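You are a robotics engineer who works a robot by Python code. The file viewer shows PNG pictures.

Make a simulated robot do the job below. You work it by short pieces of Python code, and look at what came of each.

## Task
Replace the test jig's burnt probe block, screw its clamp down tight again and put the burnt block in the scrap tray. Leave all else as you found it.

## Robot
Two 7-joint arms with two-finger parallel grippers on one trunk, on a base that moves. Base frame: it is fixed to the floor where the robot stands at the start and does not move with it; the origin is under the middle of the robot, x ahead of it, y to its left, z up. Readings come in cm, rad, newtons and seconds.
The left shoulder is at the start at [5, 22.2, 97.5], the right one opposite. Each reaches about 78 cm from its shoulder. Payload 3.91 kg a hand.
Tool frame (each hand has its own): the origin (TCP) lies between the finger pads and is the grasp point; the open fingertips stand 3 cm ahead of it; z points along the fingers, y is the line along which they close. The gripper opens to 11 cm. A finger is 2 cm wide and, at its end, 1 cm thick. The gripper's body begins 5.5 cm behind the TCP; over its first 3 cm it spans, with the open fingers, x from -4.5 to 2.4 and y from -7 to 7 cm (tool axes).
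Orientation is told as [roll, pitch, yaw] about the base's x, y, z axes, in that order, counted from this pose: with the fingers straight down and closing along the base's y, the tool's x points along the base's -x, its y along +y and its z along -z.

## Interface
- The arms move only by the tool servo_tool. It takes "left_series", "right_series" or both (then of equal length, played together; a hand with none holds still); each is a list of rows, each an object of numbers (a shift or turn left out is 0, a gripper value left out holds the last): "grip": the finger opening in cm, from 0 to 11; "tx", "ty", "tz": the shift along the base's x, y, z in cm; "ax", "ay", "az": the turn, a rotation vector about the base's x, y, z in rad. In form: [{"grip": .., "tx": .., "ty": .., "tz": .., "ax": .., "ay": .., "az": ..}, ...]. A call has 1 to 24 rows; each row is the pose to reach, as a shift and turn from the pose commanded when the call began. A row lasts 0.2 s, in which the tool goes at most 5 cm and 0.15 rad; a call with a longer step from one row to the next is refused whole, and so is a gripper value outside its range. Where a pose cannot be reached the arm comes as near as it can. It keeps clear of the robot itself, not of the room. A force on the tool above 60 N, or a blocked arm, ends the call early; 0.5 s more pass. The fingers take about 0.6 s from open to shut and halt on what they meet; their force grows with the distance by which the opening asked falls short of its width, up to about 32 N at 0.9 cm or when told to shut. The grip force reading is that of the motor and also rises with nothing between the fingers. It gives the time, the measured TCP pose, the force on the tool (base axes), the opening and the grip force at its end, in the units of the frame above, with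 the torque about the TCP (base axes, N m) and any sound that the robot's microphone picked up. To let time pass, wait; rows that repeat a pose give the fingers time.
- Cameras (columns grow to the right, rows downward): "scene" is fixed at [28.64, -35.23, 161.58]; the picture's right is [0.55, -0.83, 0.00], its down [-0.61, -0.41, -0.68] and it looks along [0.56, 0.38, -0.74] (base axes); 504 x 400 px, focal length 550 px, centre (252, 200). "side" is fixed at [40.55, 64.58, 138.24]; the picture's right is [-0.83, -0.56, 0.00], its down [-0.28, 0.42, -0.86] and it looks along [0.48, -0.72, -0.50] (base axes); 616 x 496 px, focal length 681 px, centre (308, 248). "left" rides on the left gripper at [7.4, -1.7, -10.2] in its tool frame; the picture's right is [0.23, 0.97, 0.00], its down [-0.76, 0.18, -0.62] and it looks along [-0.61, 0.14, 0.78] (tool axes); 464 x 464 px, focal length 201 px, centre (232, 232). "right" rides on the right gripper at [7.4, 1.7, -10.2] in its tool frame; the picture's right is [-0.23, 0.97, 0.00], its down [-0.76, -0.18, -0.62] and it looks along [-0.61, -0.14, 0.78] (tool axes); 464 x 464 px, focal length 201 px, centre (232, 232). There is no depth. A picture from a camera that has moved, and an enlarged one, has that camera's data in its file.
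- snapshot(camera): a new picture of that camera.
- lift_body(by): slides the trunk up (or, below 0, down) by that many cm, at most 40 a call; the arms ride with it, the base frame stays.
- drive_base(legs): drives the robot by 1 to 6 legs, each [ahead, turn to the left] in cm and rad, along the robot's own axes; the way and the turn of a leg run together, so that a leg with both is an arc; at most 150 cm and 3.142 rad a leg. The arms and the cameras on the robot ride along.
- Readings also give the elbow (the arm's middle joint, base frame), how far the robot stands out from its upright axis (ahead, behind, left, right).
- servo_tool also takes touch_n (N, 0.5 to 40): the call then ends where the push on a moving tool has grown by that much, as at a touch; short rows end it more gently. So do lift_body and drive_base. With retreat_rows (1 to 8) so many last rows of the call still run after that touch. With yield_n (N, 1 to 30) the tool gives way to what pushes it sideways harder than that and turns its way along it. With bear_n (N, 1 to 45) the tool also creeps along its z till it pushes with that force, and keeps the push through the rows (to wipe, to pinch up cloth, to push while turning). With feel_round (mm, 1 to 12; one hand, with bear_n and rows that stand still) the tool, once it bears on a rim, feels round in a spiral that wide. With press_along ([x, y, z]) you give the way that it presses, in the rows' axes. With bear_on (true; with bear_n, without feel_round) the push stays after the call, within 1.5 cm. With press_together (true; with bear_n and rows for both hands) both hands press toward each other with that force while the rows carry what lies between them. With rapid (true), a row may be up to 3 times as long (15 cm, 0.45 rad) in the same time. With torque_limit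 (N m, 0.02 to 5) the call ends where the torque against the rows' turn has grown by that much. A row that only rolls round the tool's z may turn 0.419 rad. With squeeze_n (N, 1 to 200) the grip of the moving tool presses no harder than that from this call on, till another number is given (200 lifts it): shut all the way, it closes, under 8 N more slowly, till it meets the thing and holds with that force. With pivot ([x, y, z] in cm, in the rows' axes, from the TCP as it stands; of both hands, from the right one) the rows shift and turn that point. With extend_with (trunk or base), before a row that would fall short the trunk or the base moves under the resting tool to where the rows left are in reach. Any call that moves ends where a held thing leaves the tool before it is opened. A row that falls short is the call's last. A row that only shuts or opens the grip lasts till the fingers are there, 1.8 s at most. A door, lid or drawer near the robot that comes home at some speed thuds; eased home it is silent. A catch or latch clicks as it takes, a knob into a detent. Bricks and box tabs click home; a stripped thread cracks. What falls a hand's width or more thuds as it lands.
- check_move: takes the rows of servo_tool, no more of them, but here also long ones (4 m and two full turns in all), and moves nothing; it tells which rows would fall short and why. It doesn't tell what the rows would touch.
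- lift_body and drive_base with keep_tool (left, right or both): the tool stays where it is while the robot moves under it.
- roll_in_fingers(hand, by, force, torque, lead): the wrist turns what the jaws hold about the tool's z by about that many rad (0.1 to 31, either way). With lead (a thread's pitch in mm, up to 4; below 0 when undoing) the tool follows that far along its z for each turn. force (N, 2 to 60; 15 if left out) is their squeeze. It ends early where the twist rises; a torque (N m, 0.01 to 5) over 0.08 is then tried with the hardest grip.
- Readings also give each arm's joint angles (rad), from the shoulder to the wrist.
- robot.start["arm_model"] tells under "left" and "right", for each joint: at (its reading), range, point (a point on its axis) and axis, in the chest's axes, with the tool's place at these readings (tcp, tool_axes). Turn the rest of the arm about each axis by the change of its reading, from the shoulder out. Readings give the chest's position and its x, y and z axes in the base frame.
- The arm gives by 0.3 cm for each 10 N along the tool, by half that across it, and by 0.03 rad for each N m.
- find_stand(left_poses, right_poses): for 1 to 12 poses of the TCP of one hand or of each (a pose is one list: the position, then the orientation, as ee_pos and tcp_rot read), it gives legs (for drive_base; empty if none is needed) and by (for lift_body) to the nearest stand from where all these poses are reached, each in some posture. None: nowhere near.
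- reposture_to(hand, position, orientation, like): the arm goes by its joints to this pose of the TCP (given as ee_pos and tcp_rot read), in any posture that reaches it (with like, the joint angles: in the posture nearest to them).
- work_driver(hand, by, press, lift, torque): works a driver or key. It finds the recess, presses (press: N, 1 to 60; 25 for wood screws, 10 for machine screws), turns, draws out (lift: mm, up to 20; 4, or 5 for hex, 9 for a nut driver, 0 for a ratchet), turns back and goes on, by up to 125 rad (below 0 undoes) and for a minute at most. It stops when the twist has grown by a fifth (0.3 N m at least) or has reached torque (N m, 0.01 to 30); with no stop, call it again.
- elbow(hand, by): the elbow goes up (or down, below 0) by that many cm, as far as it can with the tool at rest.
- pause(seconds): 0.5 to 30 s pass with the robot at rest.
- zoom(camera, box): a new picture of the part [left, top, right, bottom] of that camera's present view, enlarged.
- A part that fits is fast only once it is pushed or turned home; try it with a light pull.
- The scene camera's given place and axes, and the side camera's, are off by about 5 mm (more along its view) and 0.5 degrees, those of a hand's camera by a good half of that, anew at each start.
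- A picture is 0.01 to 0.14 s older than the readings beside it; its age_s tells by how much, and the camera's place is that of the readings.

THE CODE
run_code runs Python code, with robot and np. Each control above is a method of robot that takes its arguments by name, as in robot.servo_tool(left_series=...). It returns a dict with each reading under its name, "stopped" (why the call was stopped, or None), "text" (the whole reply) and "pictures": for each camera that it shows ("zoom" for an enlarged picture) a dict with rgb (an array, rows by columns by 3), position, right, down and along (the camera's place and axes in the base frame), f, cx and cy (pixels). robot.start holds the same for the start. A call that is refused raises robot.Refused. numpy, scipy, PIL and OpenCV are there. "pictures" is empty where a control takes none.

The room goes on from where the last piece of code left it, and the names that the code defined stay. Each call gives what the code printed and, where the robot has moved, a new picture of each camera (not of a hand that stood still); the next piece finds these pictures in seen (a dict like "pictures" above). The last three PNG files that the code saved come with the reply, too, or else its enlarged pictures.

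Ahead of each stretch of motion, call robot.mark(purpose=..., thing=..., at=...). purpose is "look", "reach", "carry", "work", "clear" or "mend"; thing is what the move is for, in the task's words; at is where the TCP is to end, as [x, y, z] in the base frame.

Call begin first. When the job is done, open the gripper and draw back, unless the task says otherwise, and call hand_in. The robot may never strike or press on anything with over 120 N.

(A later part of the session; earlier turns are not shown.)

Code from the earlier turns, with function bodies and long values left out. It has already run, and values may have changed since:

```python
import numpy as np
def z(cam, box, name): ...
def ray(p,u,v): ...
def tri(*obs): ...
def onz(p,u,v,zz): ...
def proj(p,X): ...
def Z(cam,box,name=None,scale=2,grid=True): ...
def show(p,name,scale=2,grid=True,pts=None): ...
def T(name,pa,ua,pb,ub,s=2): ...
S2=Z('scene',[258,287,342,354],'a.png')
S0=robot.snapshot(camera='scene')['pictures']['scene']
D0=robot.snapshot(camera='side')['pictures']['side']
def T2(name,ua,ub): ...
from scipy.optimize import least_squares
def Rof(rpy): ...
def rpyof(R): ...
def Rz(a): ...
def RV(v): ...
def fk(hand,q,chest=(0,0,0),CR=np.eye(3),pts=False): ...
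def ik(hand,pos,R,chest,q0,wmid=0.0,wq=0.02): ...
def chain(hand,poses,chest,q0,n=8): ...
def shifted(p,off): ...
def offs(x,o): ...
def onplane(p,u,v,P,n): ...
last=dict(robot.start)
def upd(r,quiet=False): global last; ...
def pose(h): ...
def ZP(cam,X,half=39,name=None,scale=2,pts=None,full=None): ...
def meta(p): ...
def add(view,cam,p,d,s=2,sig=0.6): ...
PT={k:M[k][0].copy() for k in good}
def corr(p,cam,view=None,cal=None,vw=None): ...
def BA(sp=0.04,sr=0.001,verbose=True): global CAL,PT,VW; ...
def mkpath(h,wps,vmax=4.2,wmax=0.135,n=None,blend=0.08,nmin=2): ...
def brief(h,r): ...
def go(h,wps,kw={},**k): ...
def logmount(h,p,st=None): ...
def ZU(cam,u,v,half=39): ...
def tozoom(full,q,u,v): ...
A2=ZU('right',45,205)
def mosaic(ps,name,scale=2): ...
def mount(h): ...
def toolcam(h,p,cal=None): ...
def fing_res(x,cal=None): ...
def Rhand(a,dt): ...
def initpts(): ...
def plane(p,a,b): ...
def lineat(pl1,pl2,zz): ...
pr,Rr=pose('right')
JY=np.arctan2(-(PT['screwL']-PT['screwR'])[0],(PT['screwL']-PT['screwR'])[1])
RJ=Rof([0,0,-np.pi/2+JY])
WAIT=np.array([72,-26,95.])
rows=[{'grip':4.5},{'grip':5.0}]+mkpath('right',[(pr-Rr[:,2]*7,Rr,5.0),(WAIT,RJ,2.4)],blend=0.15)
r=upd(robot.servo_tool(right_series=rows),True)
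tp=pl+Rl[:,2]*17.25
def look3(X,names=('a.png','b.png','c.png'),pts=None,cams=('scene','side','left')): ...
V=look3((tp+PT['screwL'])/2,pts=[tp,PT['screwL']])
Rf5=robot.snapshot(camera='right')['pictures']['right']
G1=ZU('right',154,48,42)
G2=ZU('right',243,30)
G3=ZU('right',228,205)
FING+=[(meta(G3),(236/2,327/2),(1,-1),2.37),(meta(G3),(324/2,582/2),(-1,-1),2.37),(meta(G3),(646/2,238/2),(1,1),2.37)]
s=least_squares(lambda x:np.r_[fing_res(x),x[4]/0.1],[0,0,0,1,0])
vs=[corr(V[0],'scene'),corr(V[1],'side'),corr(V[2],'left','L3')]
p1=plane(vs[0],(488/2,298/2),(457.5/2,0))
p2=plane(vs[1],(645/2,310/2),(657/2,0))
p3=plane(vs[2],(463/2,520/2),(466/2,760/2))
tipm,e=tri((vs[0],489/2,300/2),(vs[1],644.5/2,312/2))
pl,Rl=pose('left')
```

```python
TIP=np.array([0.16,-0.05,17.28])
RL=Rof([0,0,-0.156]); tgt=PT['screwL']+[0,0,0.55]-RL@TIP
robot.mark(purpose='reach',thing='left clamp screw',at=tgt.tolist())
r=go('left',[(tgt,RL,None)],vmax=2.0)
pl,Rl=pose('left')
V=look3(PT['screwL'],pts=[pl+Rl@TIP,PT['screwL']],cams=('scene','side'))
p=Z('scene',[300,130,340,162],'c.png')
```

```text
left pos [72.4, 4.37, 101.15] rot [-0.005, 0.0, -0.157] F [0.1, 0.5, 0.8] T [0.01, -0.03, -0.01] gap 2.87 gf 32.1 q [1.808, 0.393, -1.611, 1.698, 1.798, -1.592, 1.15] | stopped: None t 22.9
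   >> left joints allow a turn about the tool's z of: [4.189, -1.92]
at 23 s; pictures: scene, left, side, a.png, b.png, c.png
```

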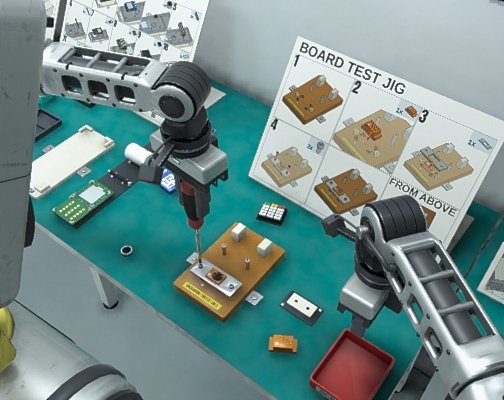

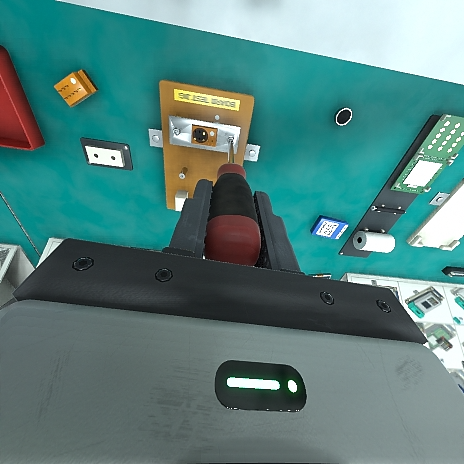

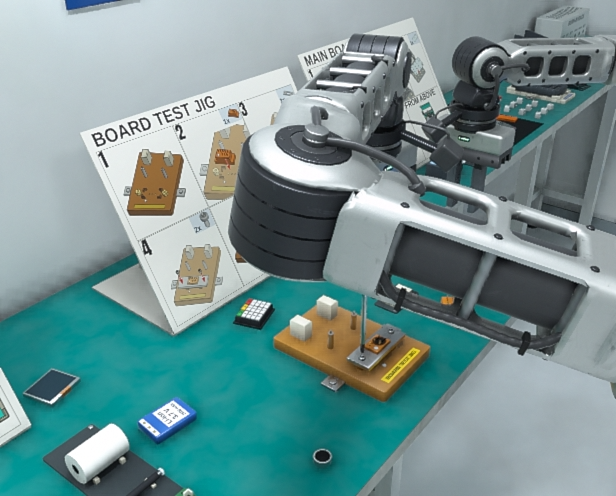

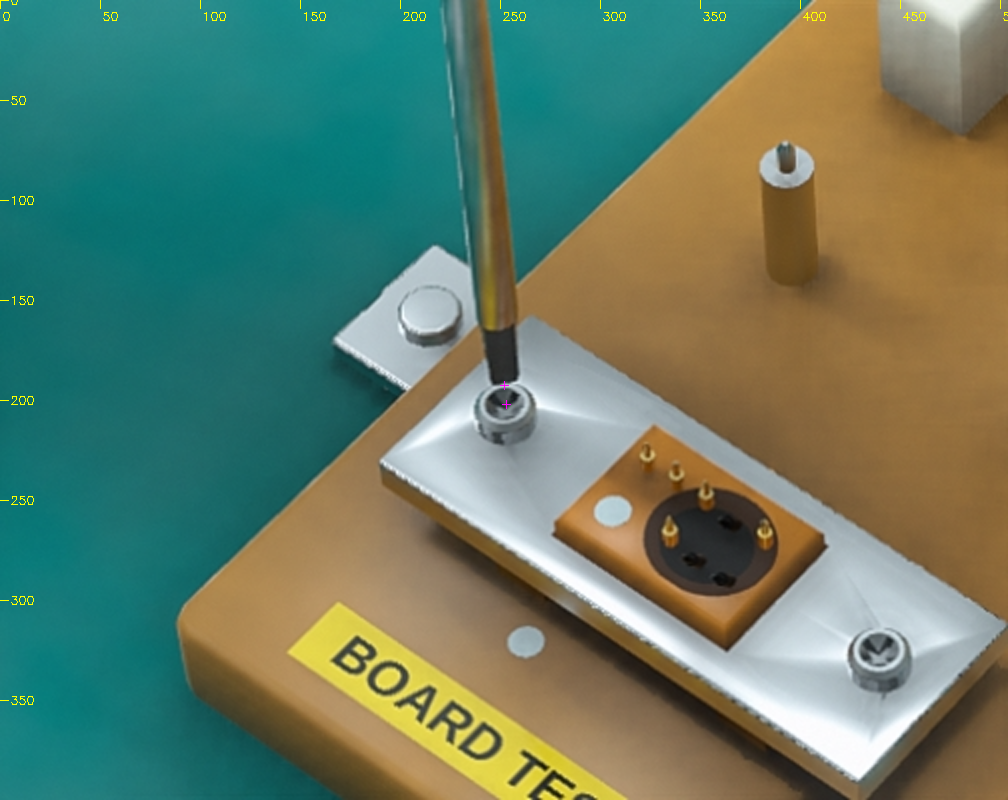

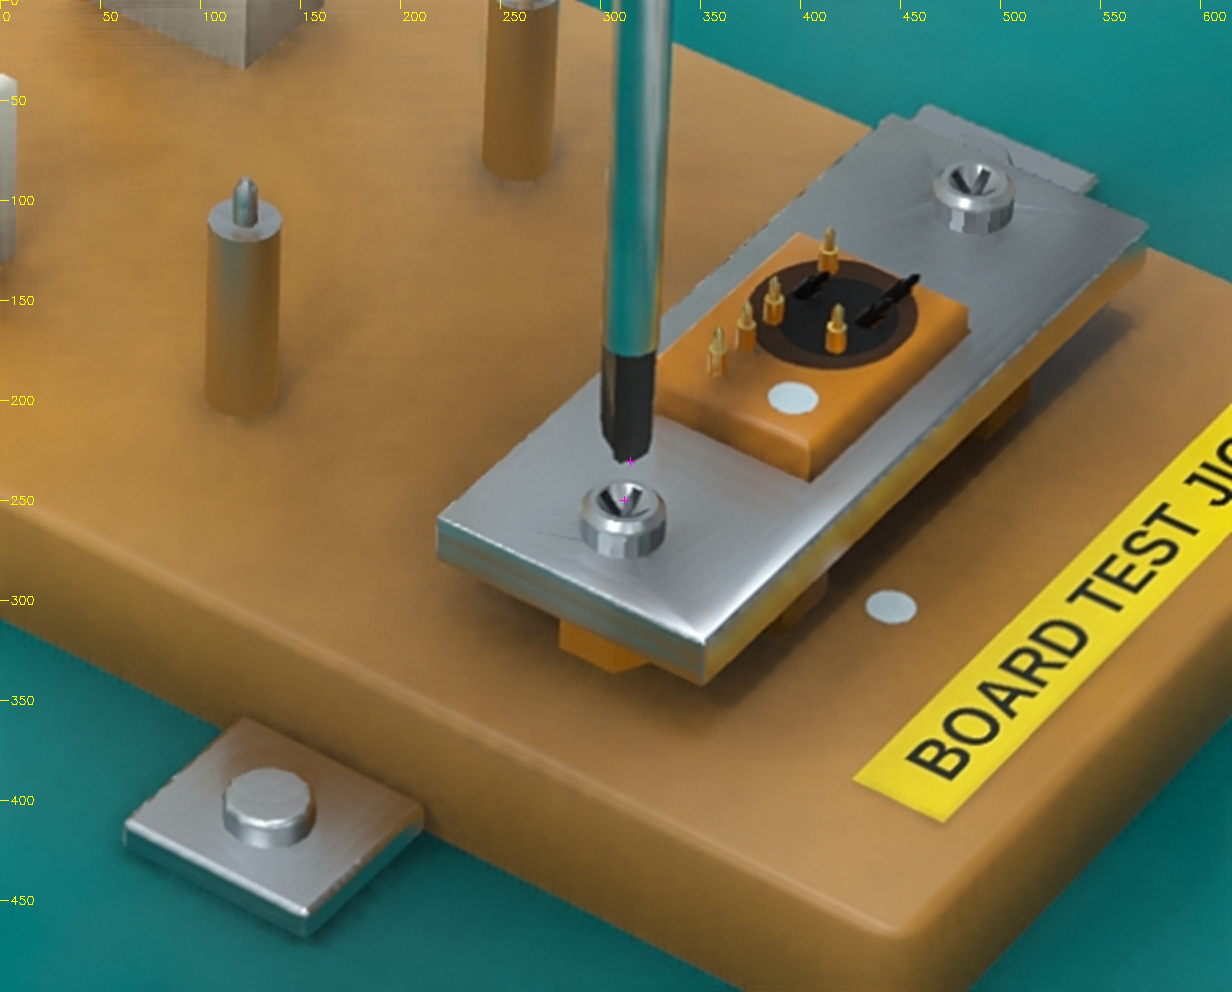

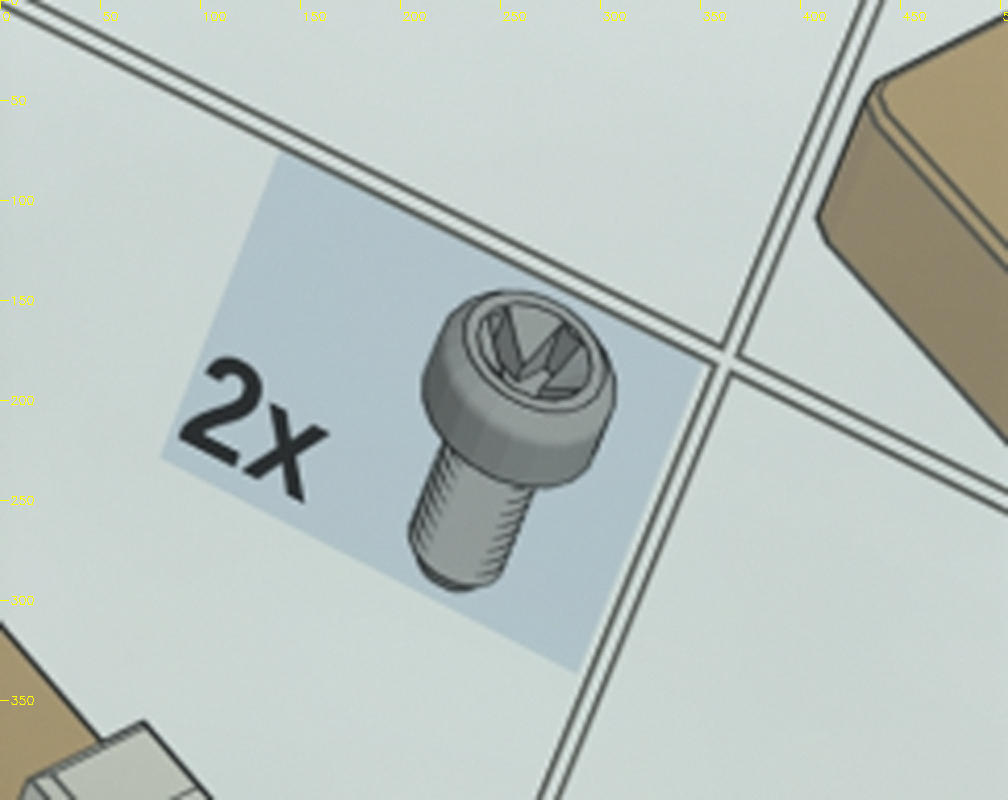

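```python
robot.mark(purpose='work',thing='left clamp screw',at=(tgt-[0,0,0.6]).tolist())
r=upd(robot.work_driver(hand='left',by=-15.7,press=10,lift=4),True); brief('left',r)
pl,Rl=pose('left'); print('tip',pl+Rl@TIP)
V=look3(PT['screwL'],pts=[pl+Rl@TIP,PT['screwL']])
```

```text
left pos [72.26, 4.26, 100.58] rot [0.003, -0.006, -0.261] F [0.1, -0.4, -0.8] T [0.04, 0.02, 0.0] gap 2.87 gf 32.3 q [1.616, 0.382, -1.391, 1.716, 1.634, -1.759, 1.084] | stopped: None t 82.9
   >> turned: -15.673
tip [72.206  4.276 83.299]
at 83 s; pictures: scene, left, side, a.png, b.png, c.png
```

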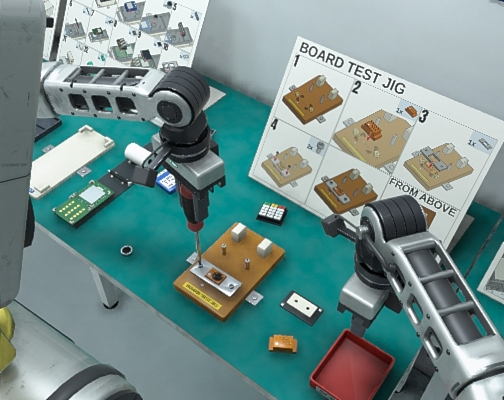

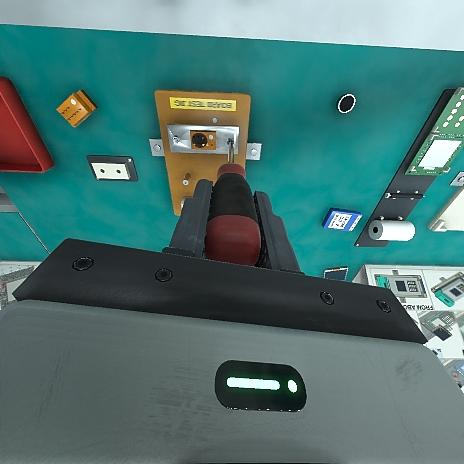

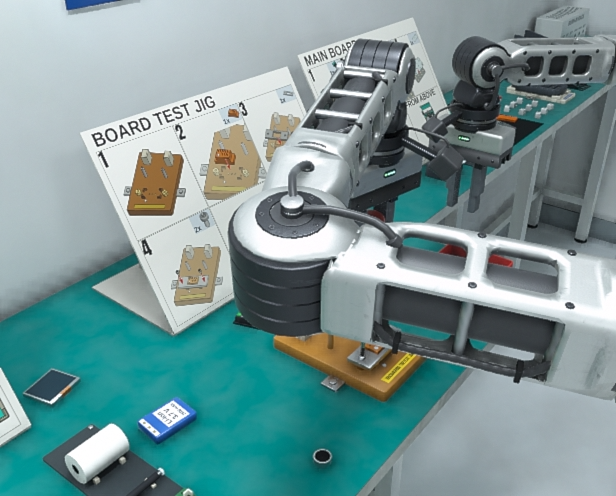

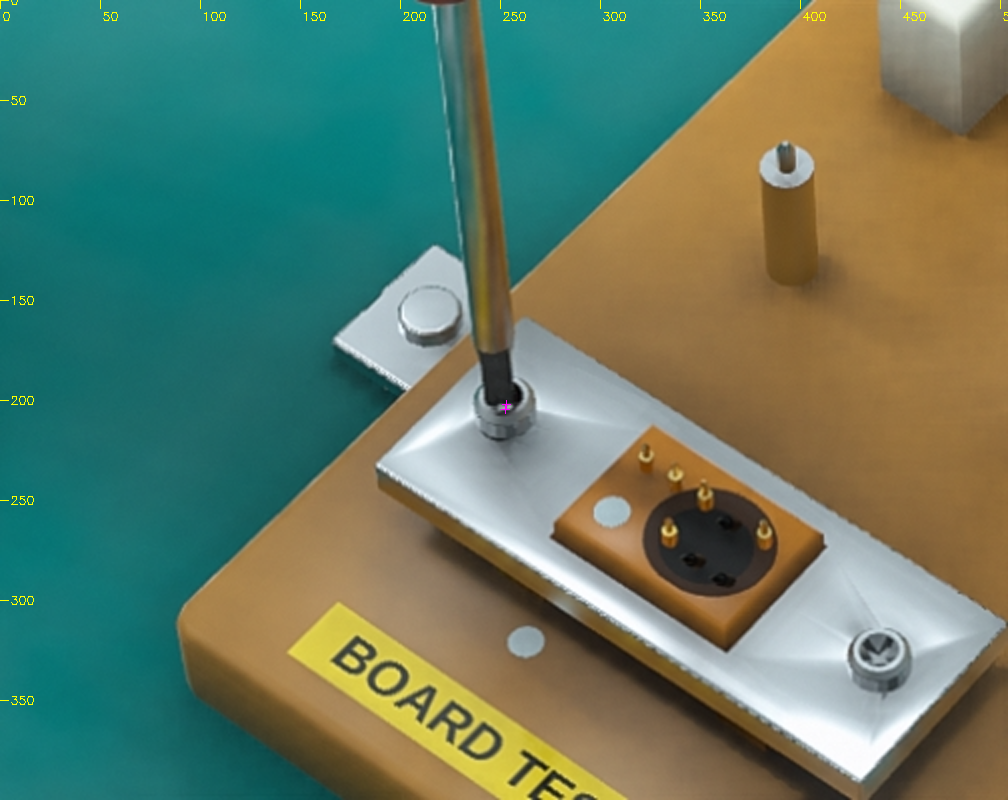

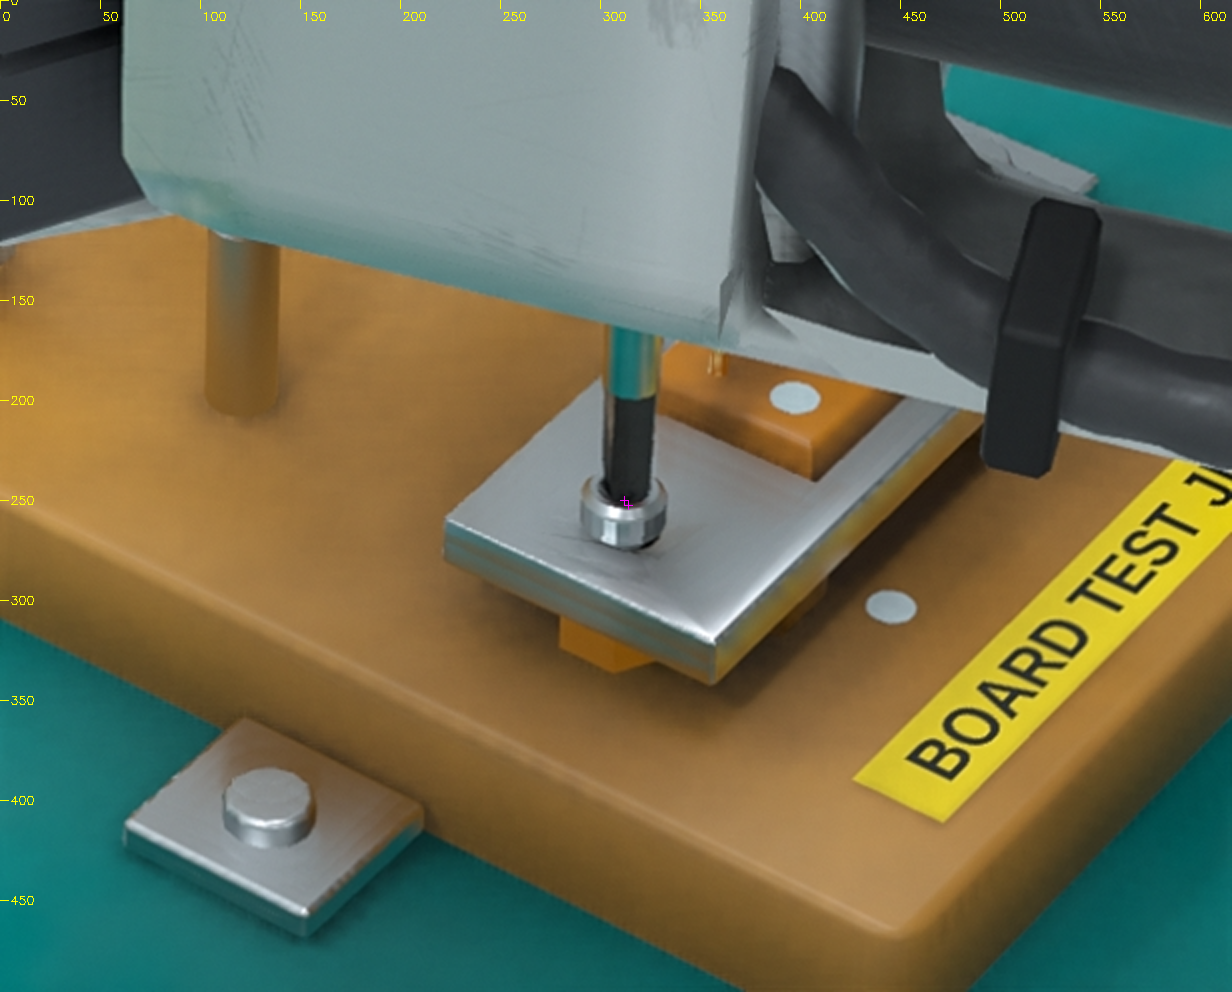

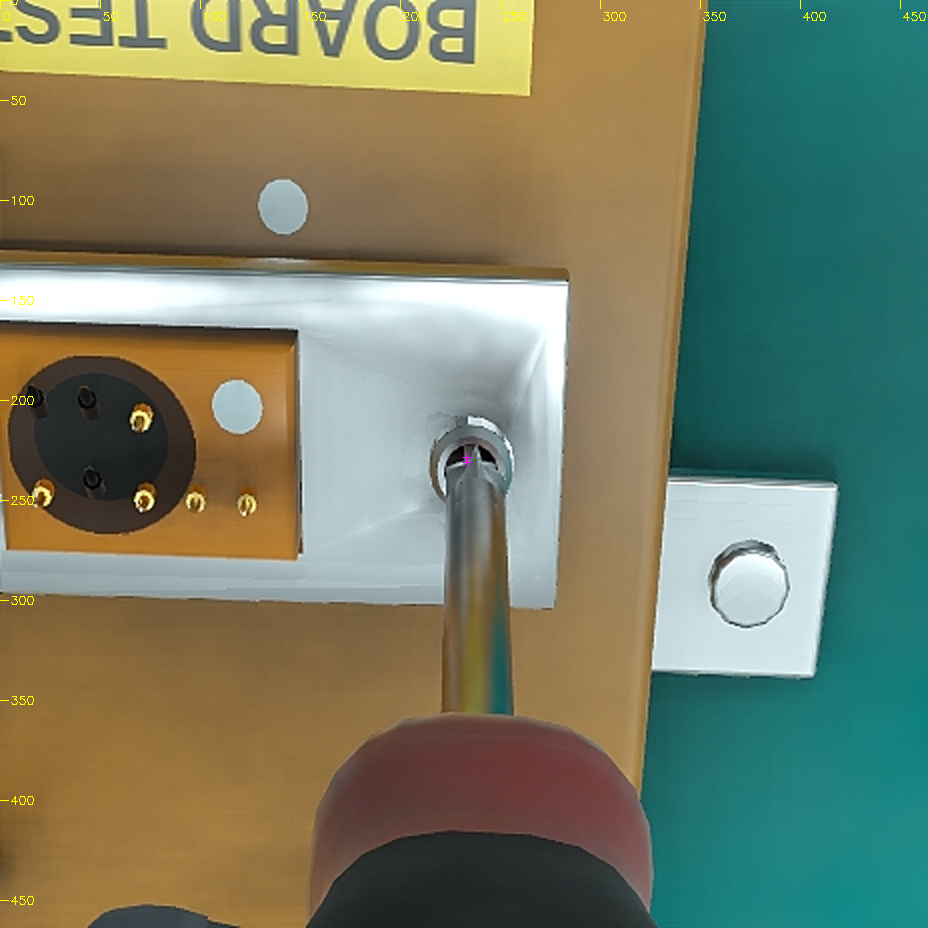

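```python
logmount('left',V[2])
add('L4','left',V[2],dict(lab2=(530,95.5),dotjig=(283,206.5),boltL=(750,588)),sig=0.8)
pl,Rl=pose('left'); RL=Rof([0,0,-0.2]); tgt=PT['screwR']+[0,0,0.5]-RL@TIP
robot.mark(purpose='reach',thing='right clamp screw',at=tgt.tolist())
r=go('left',[(pl+[0,0,2.2],Rl,None),(tgt+[0,0,1.6],RL,None),(tgt,RL,None)],vmax=1.6)
pl,Rl=pose('left'); print('tip',pl+Rl@TIP,PT['screwR'])
V=look3(PT['screwR'],pts=[pl+Rl@TIP,PT['screwR']],cams=('scene','left'))
```

```text
mount left [  7.425  -1.7   -10.32 ] [-0.5697, -0.4515, 1.2893]
left pos [71.69, -2.78, 101.19] rot [-0.001, 0.003, -0.201] F [0.6, 0.2, -0.8] T [0.0, -0.01, 0.02] gap 2.87 gf 32.0 q [1.679, 0.168, -1.449, 1.546, 1.677, -1.712, 1.194] | stopped: None t 85.0
   >> left joints allow a turn about the tool's z of: [4.189, -1.745]
tip [71.469 -2.804 83.911] [71.75  -2.68  83.373]
at 85 s; pictures: scene, left, side, a.png, b.png
```

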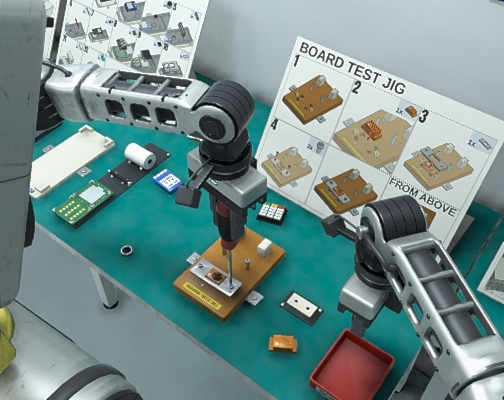

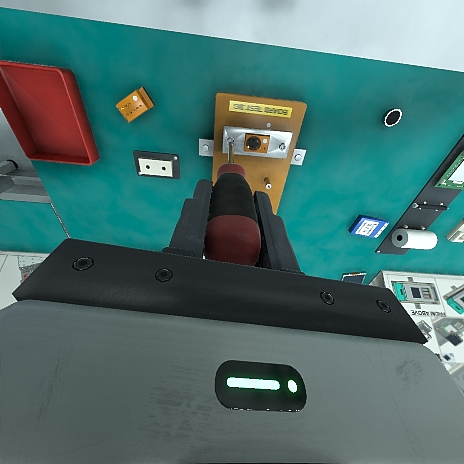

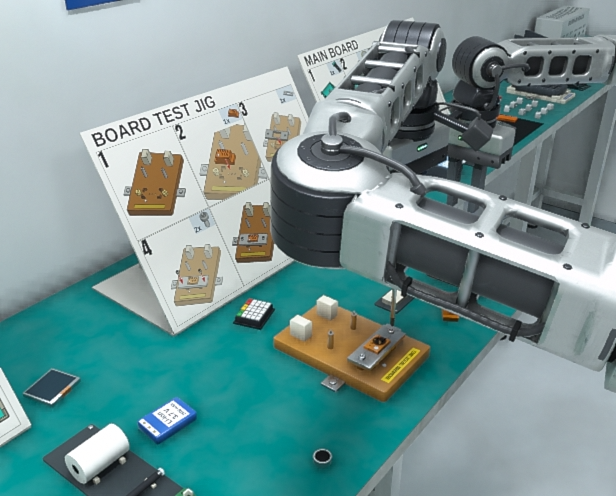

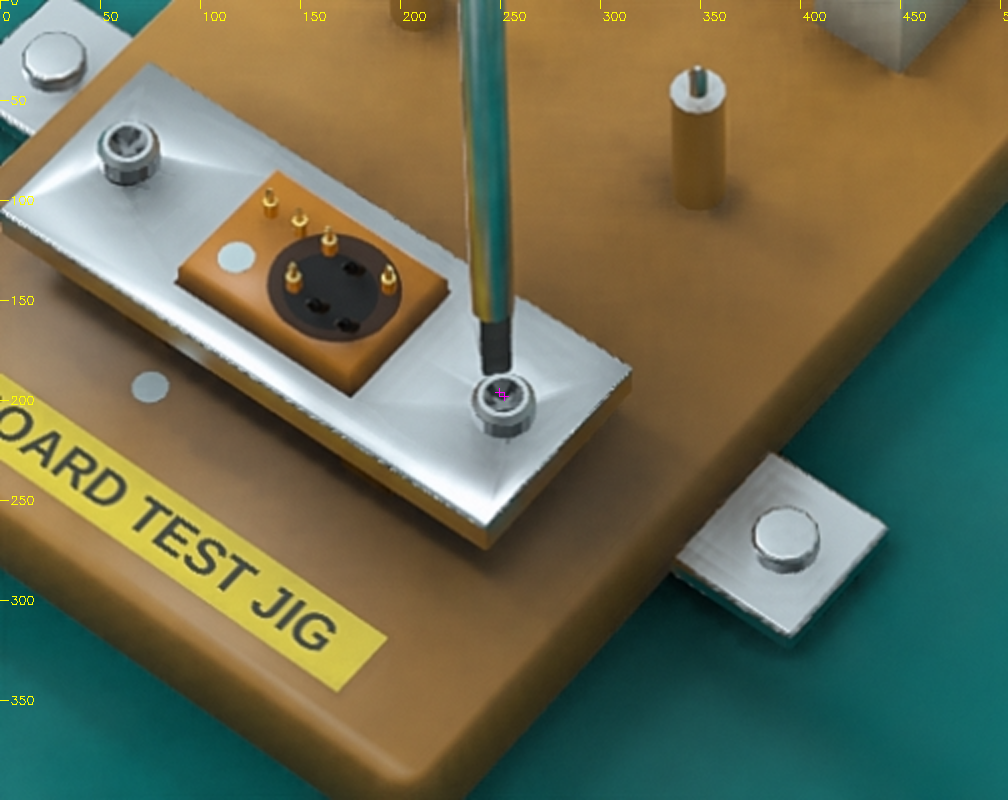

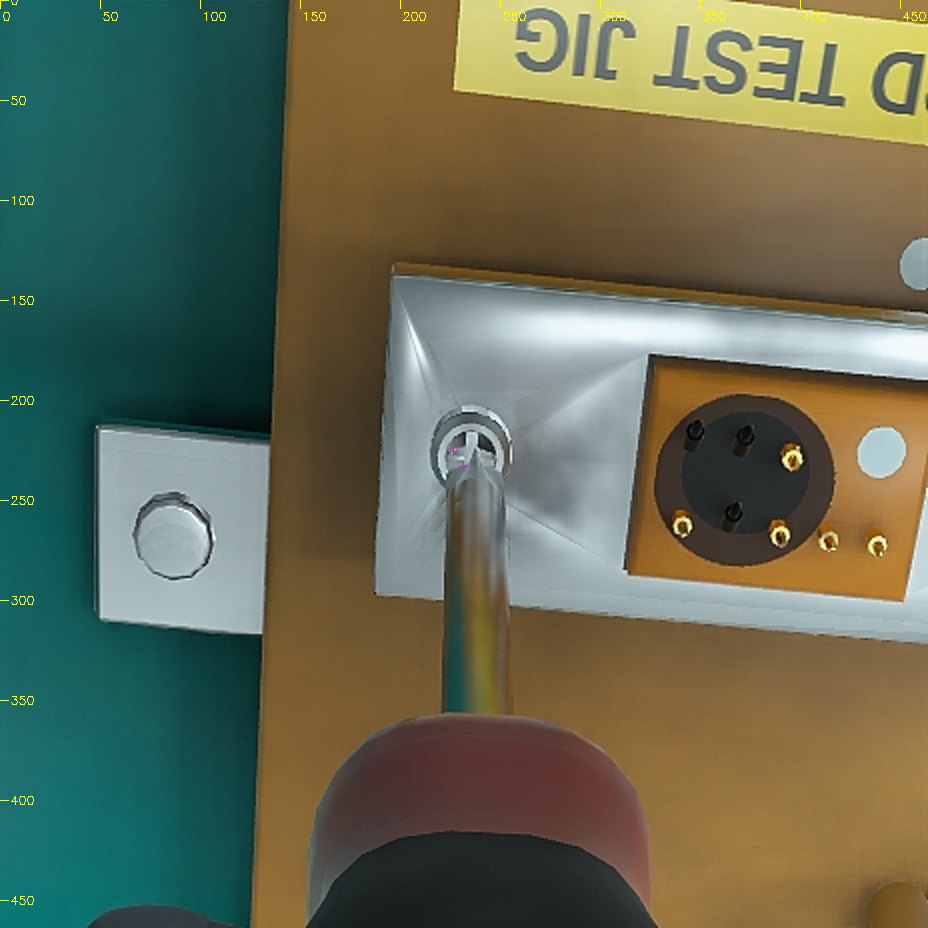

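```python
logmount('left',V[1]); add('L5','left',V[1],dict(lab3=(453,90),screwR=(471,454)),sig=0.8)
W=look3(PT['screwR'],pts=[PT['screwR']+[0,0,0.5],PT['screwR']],cams=('side',))
```

```text
mount left [  7.303  -1.533 -10.237] [-0.5676, -0.4496, 1.289]
at 85 s; pictures: a.png
```

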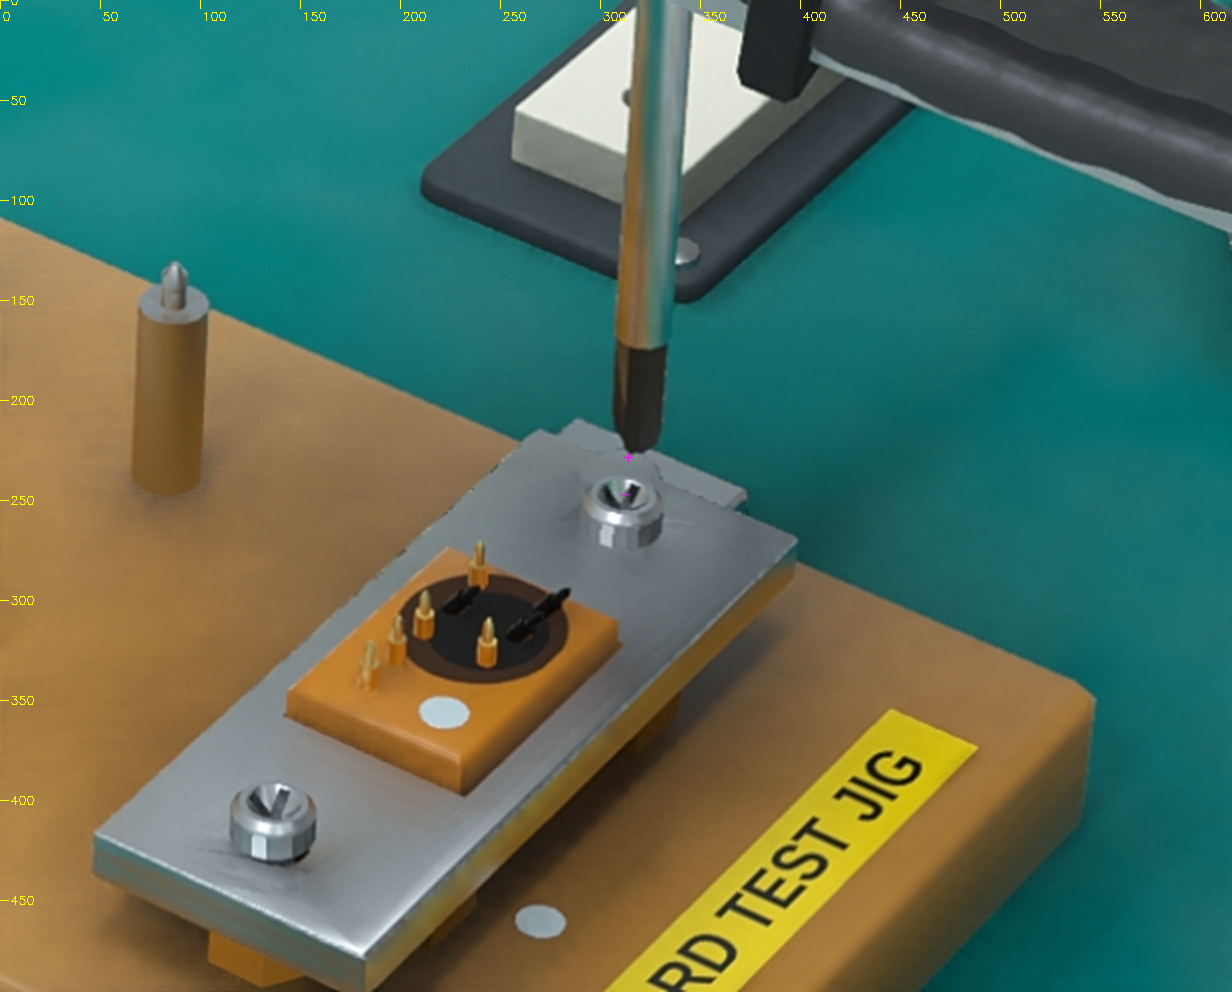

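```python
a=corr(V[0],'scene'); b=corr(W[0],'side')
t,e=tri((a,497.5/2,375/2),(b,635/2,454/2)); print(t-PT['screwR'],e)
print('screwL now',tri((a,128/2,143/2),(b,274/2,802/2)))
if np.linalg.norm((t-PT['screwR'])[:2])<0.18:
    robot.mark(purpose='work',thing='right clamp screw',at=(tgt-[0,0,0.6]).tolist())
    r=upd(robot.work_driver(hand='left',by=-15.7,press=10,lift=4),True); brief('left',r)
    pl,Rl=pose('left'); print('tip',pl+Rl@TIP)
    V=look3(PT['screwR'],pts=[PT['screwR']])
```

```text
[-0.092  0.03   0.602] [0.005, 0.005]
screwL now (array([72.237,  4.299, 83.533]), [0.003, 0.003])
left pos [71.75, -2.57, 100.82] rot [0.003, -0.004, 0.852] F [0.1, -1.1, -0.8] T [0.0, -0.02, -0.01] gap 2.87 gf 32.0 q [1.646, 0.161, -1.403, 1.548, 1.641, -1.756, 2.255] | stopped: None t 146.0
   >> turned: -14.626
tip [71.689 -2.637 83.539]
at 146 s; pictures: scene, left, side, a.png, b.png, c.png
```

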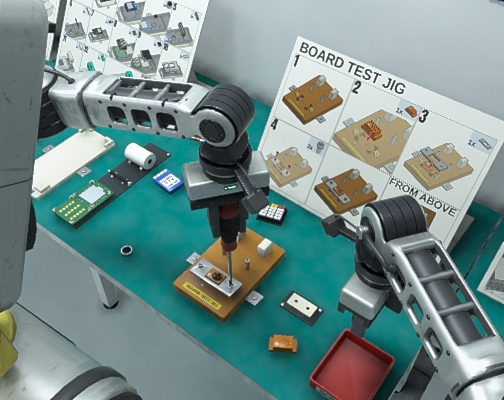

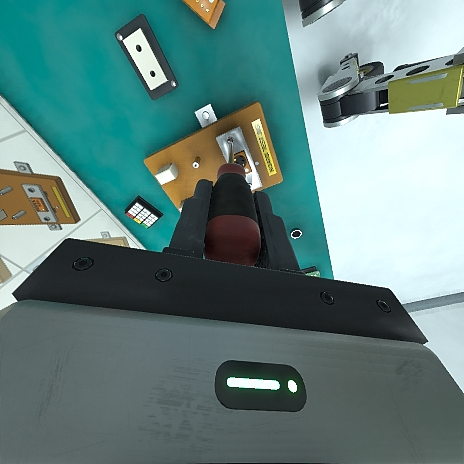

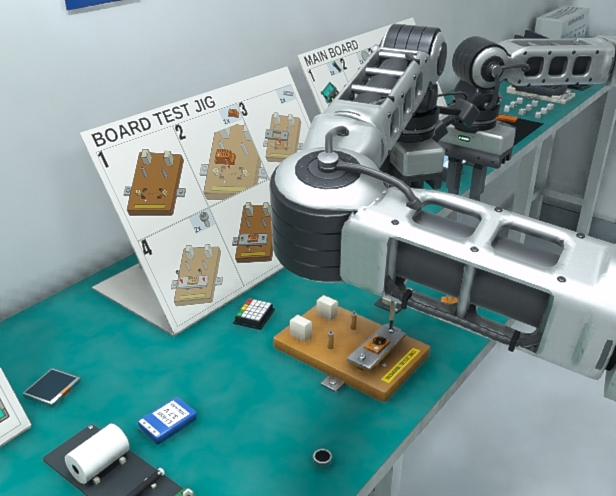

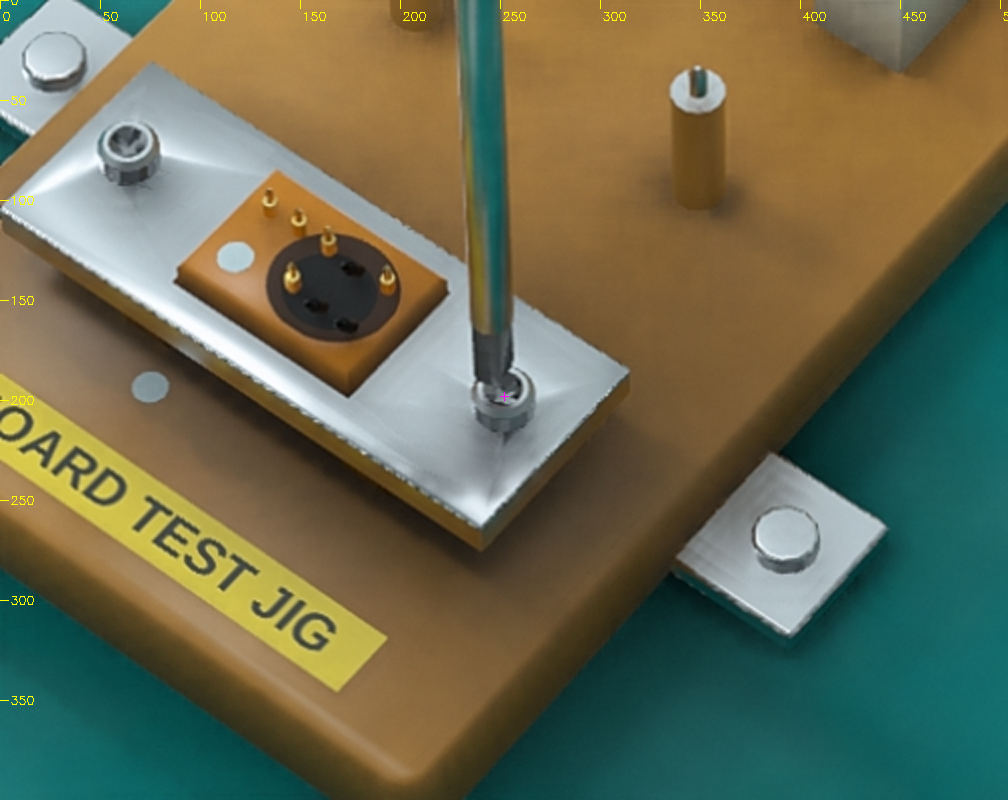

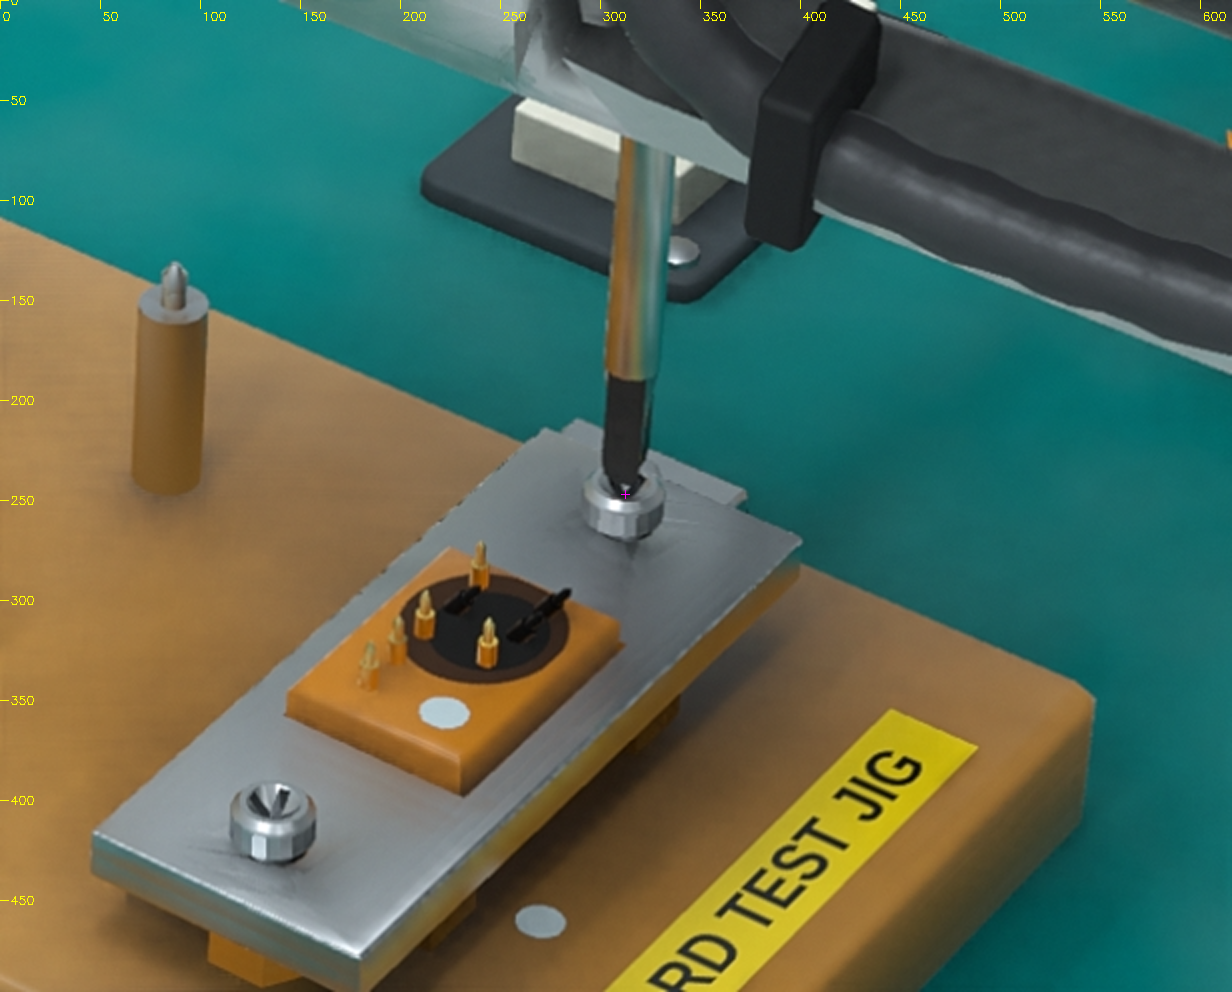

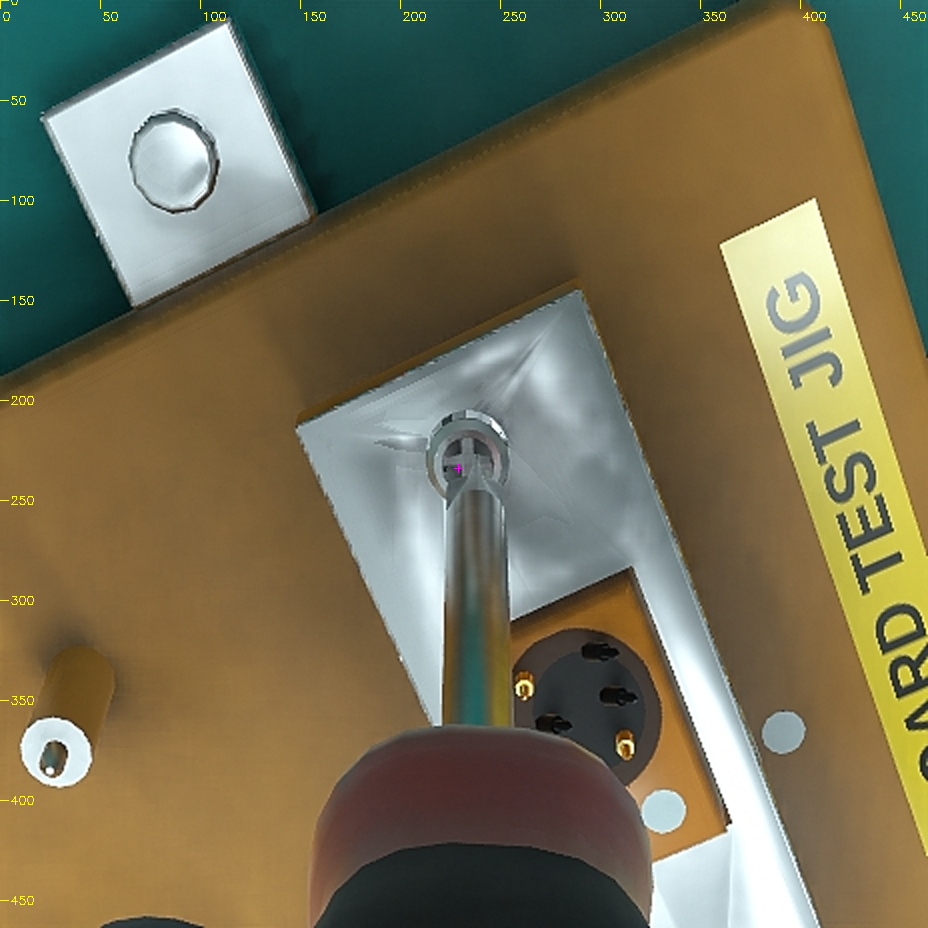

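```python
logmount('left',V[2]); add('L6','left',V[2],dict(lab3=(719,245),lab4=(815,198),dotjig=(783.5,732.5),pinR=(56,752)),sig=0.8)
BA(sp=0.07,sr=0.002,verbose=False)
print({k:PT[k] for k in('screwL','screwR','holeL','holeR','dotblock','cl_NL','cl_FR','dotjig')})
def segd(a,b,c,d):
    s=np.linspace(0,1,25)[:,None]; A=a+(b-a)*s; u=(d-c)/np.linalg.norm(d-c); w=A-c; return np.linalg.norm(w-np.outer(w@u,u),axis=1).min()
def occl(h,q,cam,X):
    pos,R,P=fk(h,q,np.array(last['chest position']),pts=True); c=np.array({'side':D0,'scene':S0}[cam]['position'])
    return min(segd(a,b,c,np.array(X)) for a,b in((P[1],P[3]),(P[3],P[5]),(P[5],pos-R[:,2]*9)))
chest=np.array(last['chest position']); print(chest)
print('now',[round(occl('left',last['left_joint angles'],'side',PT[k]),1) for k in('screwL','screwR','holeR','nb_dot')])
for P in [(72,24,104),(72,24,112),(72,24,120),(80,24,112),(80,24,118),(84,24,114),(78,22,122),(76,18,122),(86,24,110)]:
    q=np.array(last['left_joint angles']); p0_,R0_=fk('left',q,chest)
    for k in range(1,7): q,e,m=ik('left',p0_+(np.array(P)-p0_)*k/6,Rof([0,0,0.85-k/6]),chest,q,wmid=0.0,wq=0.2)
    print(P,q.round(2),round(e,2),[round(float(occl('left',q,'side',PT[k])),1) for k in('screwL','screwR','holeR','nb_dot')])
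```

```text
mount left [  7.395  -1.705 -10.355] [-0.5678, -0.4489, 1.2888]
{'screwL': array([72.229,  4.25 , 83.377]), 'screwR': array([71.724, -2.711, 83.385]), 'holeL': array([ 76.547, -12.83 ,  81.102]), 'holeR': array([ 76.38 , -15.219,  81.099]), 'dotblock': array([71.562,  1.81 , 83.396]), 'cl_NL': array([70.635,  5.347, 82.927]), 'cl_FR': array([73.356, -3.814, 82.936]), 'dotjig': array([69.988,  2.315, 81.63 ])}
[ 30.41  -0.07 112.09]
now [np.float64(9.2), np.float64(6.7), np.float64(3.8), np.float64(3.6)]
(72, 24, 104) [ 1.61  0.93 -1.25  1.86  1.7  -1.9   0.8 ] 0.0 [3.5, 4.6, 6.6, 5.3]
(72, 24, 112) [ 1.85  0.87 -1.31  1.72  1.84 -2.01  0.79] 0.0 [0.6, 0.8, 2.8, 2.1]
(72, 24, 120) [ 2.24  0.78 -1.62  1.51  2.05 -2.01  0.67] 0.0 [6.6, 5.2, 3.4, 3.4]
(80, 24, 112) [ 1.82  0.68 -1.32  1.34  1.68 -2.01  0.55] 0.0 [3.7, 2.1, 0.5, 0.3]
(80, 24, 118) [ 2.07  0.61 -1.55  1.16  1.84 -2.01  0.47] 0.0 [8.2, 6.4, 4.2, 4.1]
(84, 24, 114) [ 1.89  0.53 -1.38  1.03  1.64 -2.01  0.39] 0.0 [7.1, 5.2, 2.8, 2.9]
(78, 22, 122) [ 2.23  0.55 -1.69  1.14  2.   -2.01  0.5 ] 0.0 [11.2, 9.3, 7.3, 6.7]
(76, 18, 122) [ 2.21  0.52 -1.61  1.24  2.03 -2.01  0.66] 0.0 [11.5, 9.6, 7.6, 7.0]
(86, 24, 110) [ 1.8   0.51 -1.36  1.    1.57 -1.94  0.35] 0.0 [6.1, 4.2, 1.7, 1.9]
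at 146 s; pictures: none, as the robot has not moved
```

```python
SL=PT['screwL'].copy(); SR=PT['screwR'].copy(); JY=np.arctan2(-(SL-SR)[0],(SL-SR)[1]); YJ=-np.pi/2+JY; RJ=Rof([0,0,YJ]); print(JY)
pl,Rl=pose('left'); pr,Rr=pose('right'); PARK=np.array([78,21.5,121.5])
rl=mkpath('left',[(pl+[0,0,5],Rl,None),(PARK,Rof([0,0,-0.156]),None)],n=11)
rr=mkpath('right',[([SR[0],SR[1]-2,90.5],Rof([0,0,YJ-0.75]),1.8),([SR[0],SR[1],87.7],Rof([0,0,YJ-0.785]),1.7)],n=10)
rl=rl+[rl[-1]]*3; rr=[{'tx':0.0}]*4+rr
c=robot.check_move(right_series=rr,left_series=rl)['text']; print(c)
if c.startswith('every'):
    robot.mark(purpose='reach',thing='right clamp screw',at=[SR[0],SR[1],86.1])
    r=upd(robot.servo_tool(right_series=rr,left_series=rl),True); brief('right',r); brief('left',r)
    V=look3(SR+[-0.5,0.5,0],pts=[SR,PT['dotjig'],PT['lab3'],PT['lab4']],cams=('side','right'))
```

```text
-0.07250408802777537
every row is in reach
right pos [71.87, -2.58, 87.72] rot [0.003, 0.0, -2.426] F [0.0, -0.3, 0.1] T [0.0, 0.01, 0.0] gap 1.77 gf 0.1 q [1.44, 0.335, -1.595, 1.691, -1.702, 1.52, 0.642] | stopped: None t 149.2
   >> left joints allow a turn about the tool's z of: [3.491, -2.793]
   >> right joints allow a turn about the tool's z of: [2.443, -3.665]
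left pos [77.97, 21.49, 121.61] rot [-0.002, 0.001, -0.153] F [0.4, -0.2, -0.2] T [-0.01, 0.03, 0.02] gap 2.87 gf 32.3 q [2.306, 0.539, -1.845, 1.155, 2.103, -1.93, 0.48] | stopped: None t 149.2
   >> left joints allow a turn about the tool's z of: [3.491, -2.793]
   >> right joints allow a turn about the tool's z of: [2.443, -3.665]
at 149 s; pictures: scene, right, left, side, a.png, b.png
```

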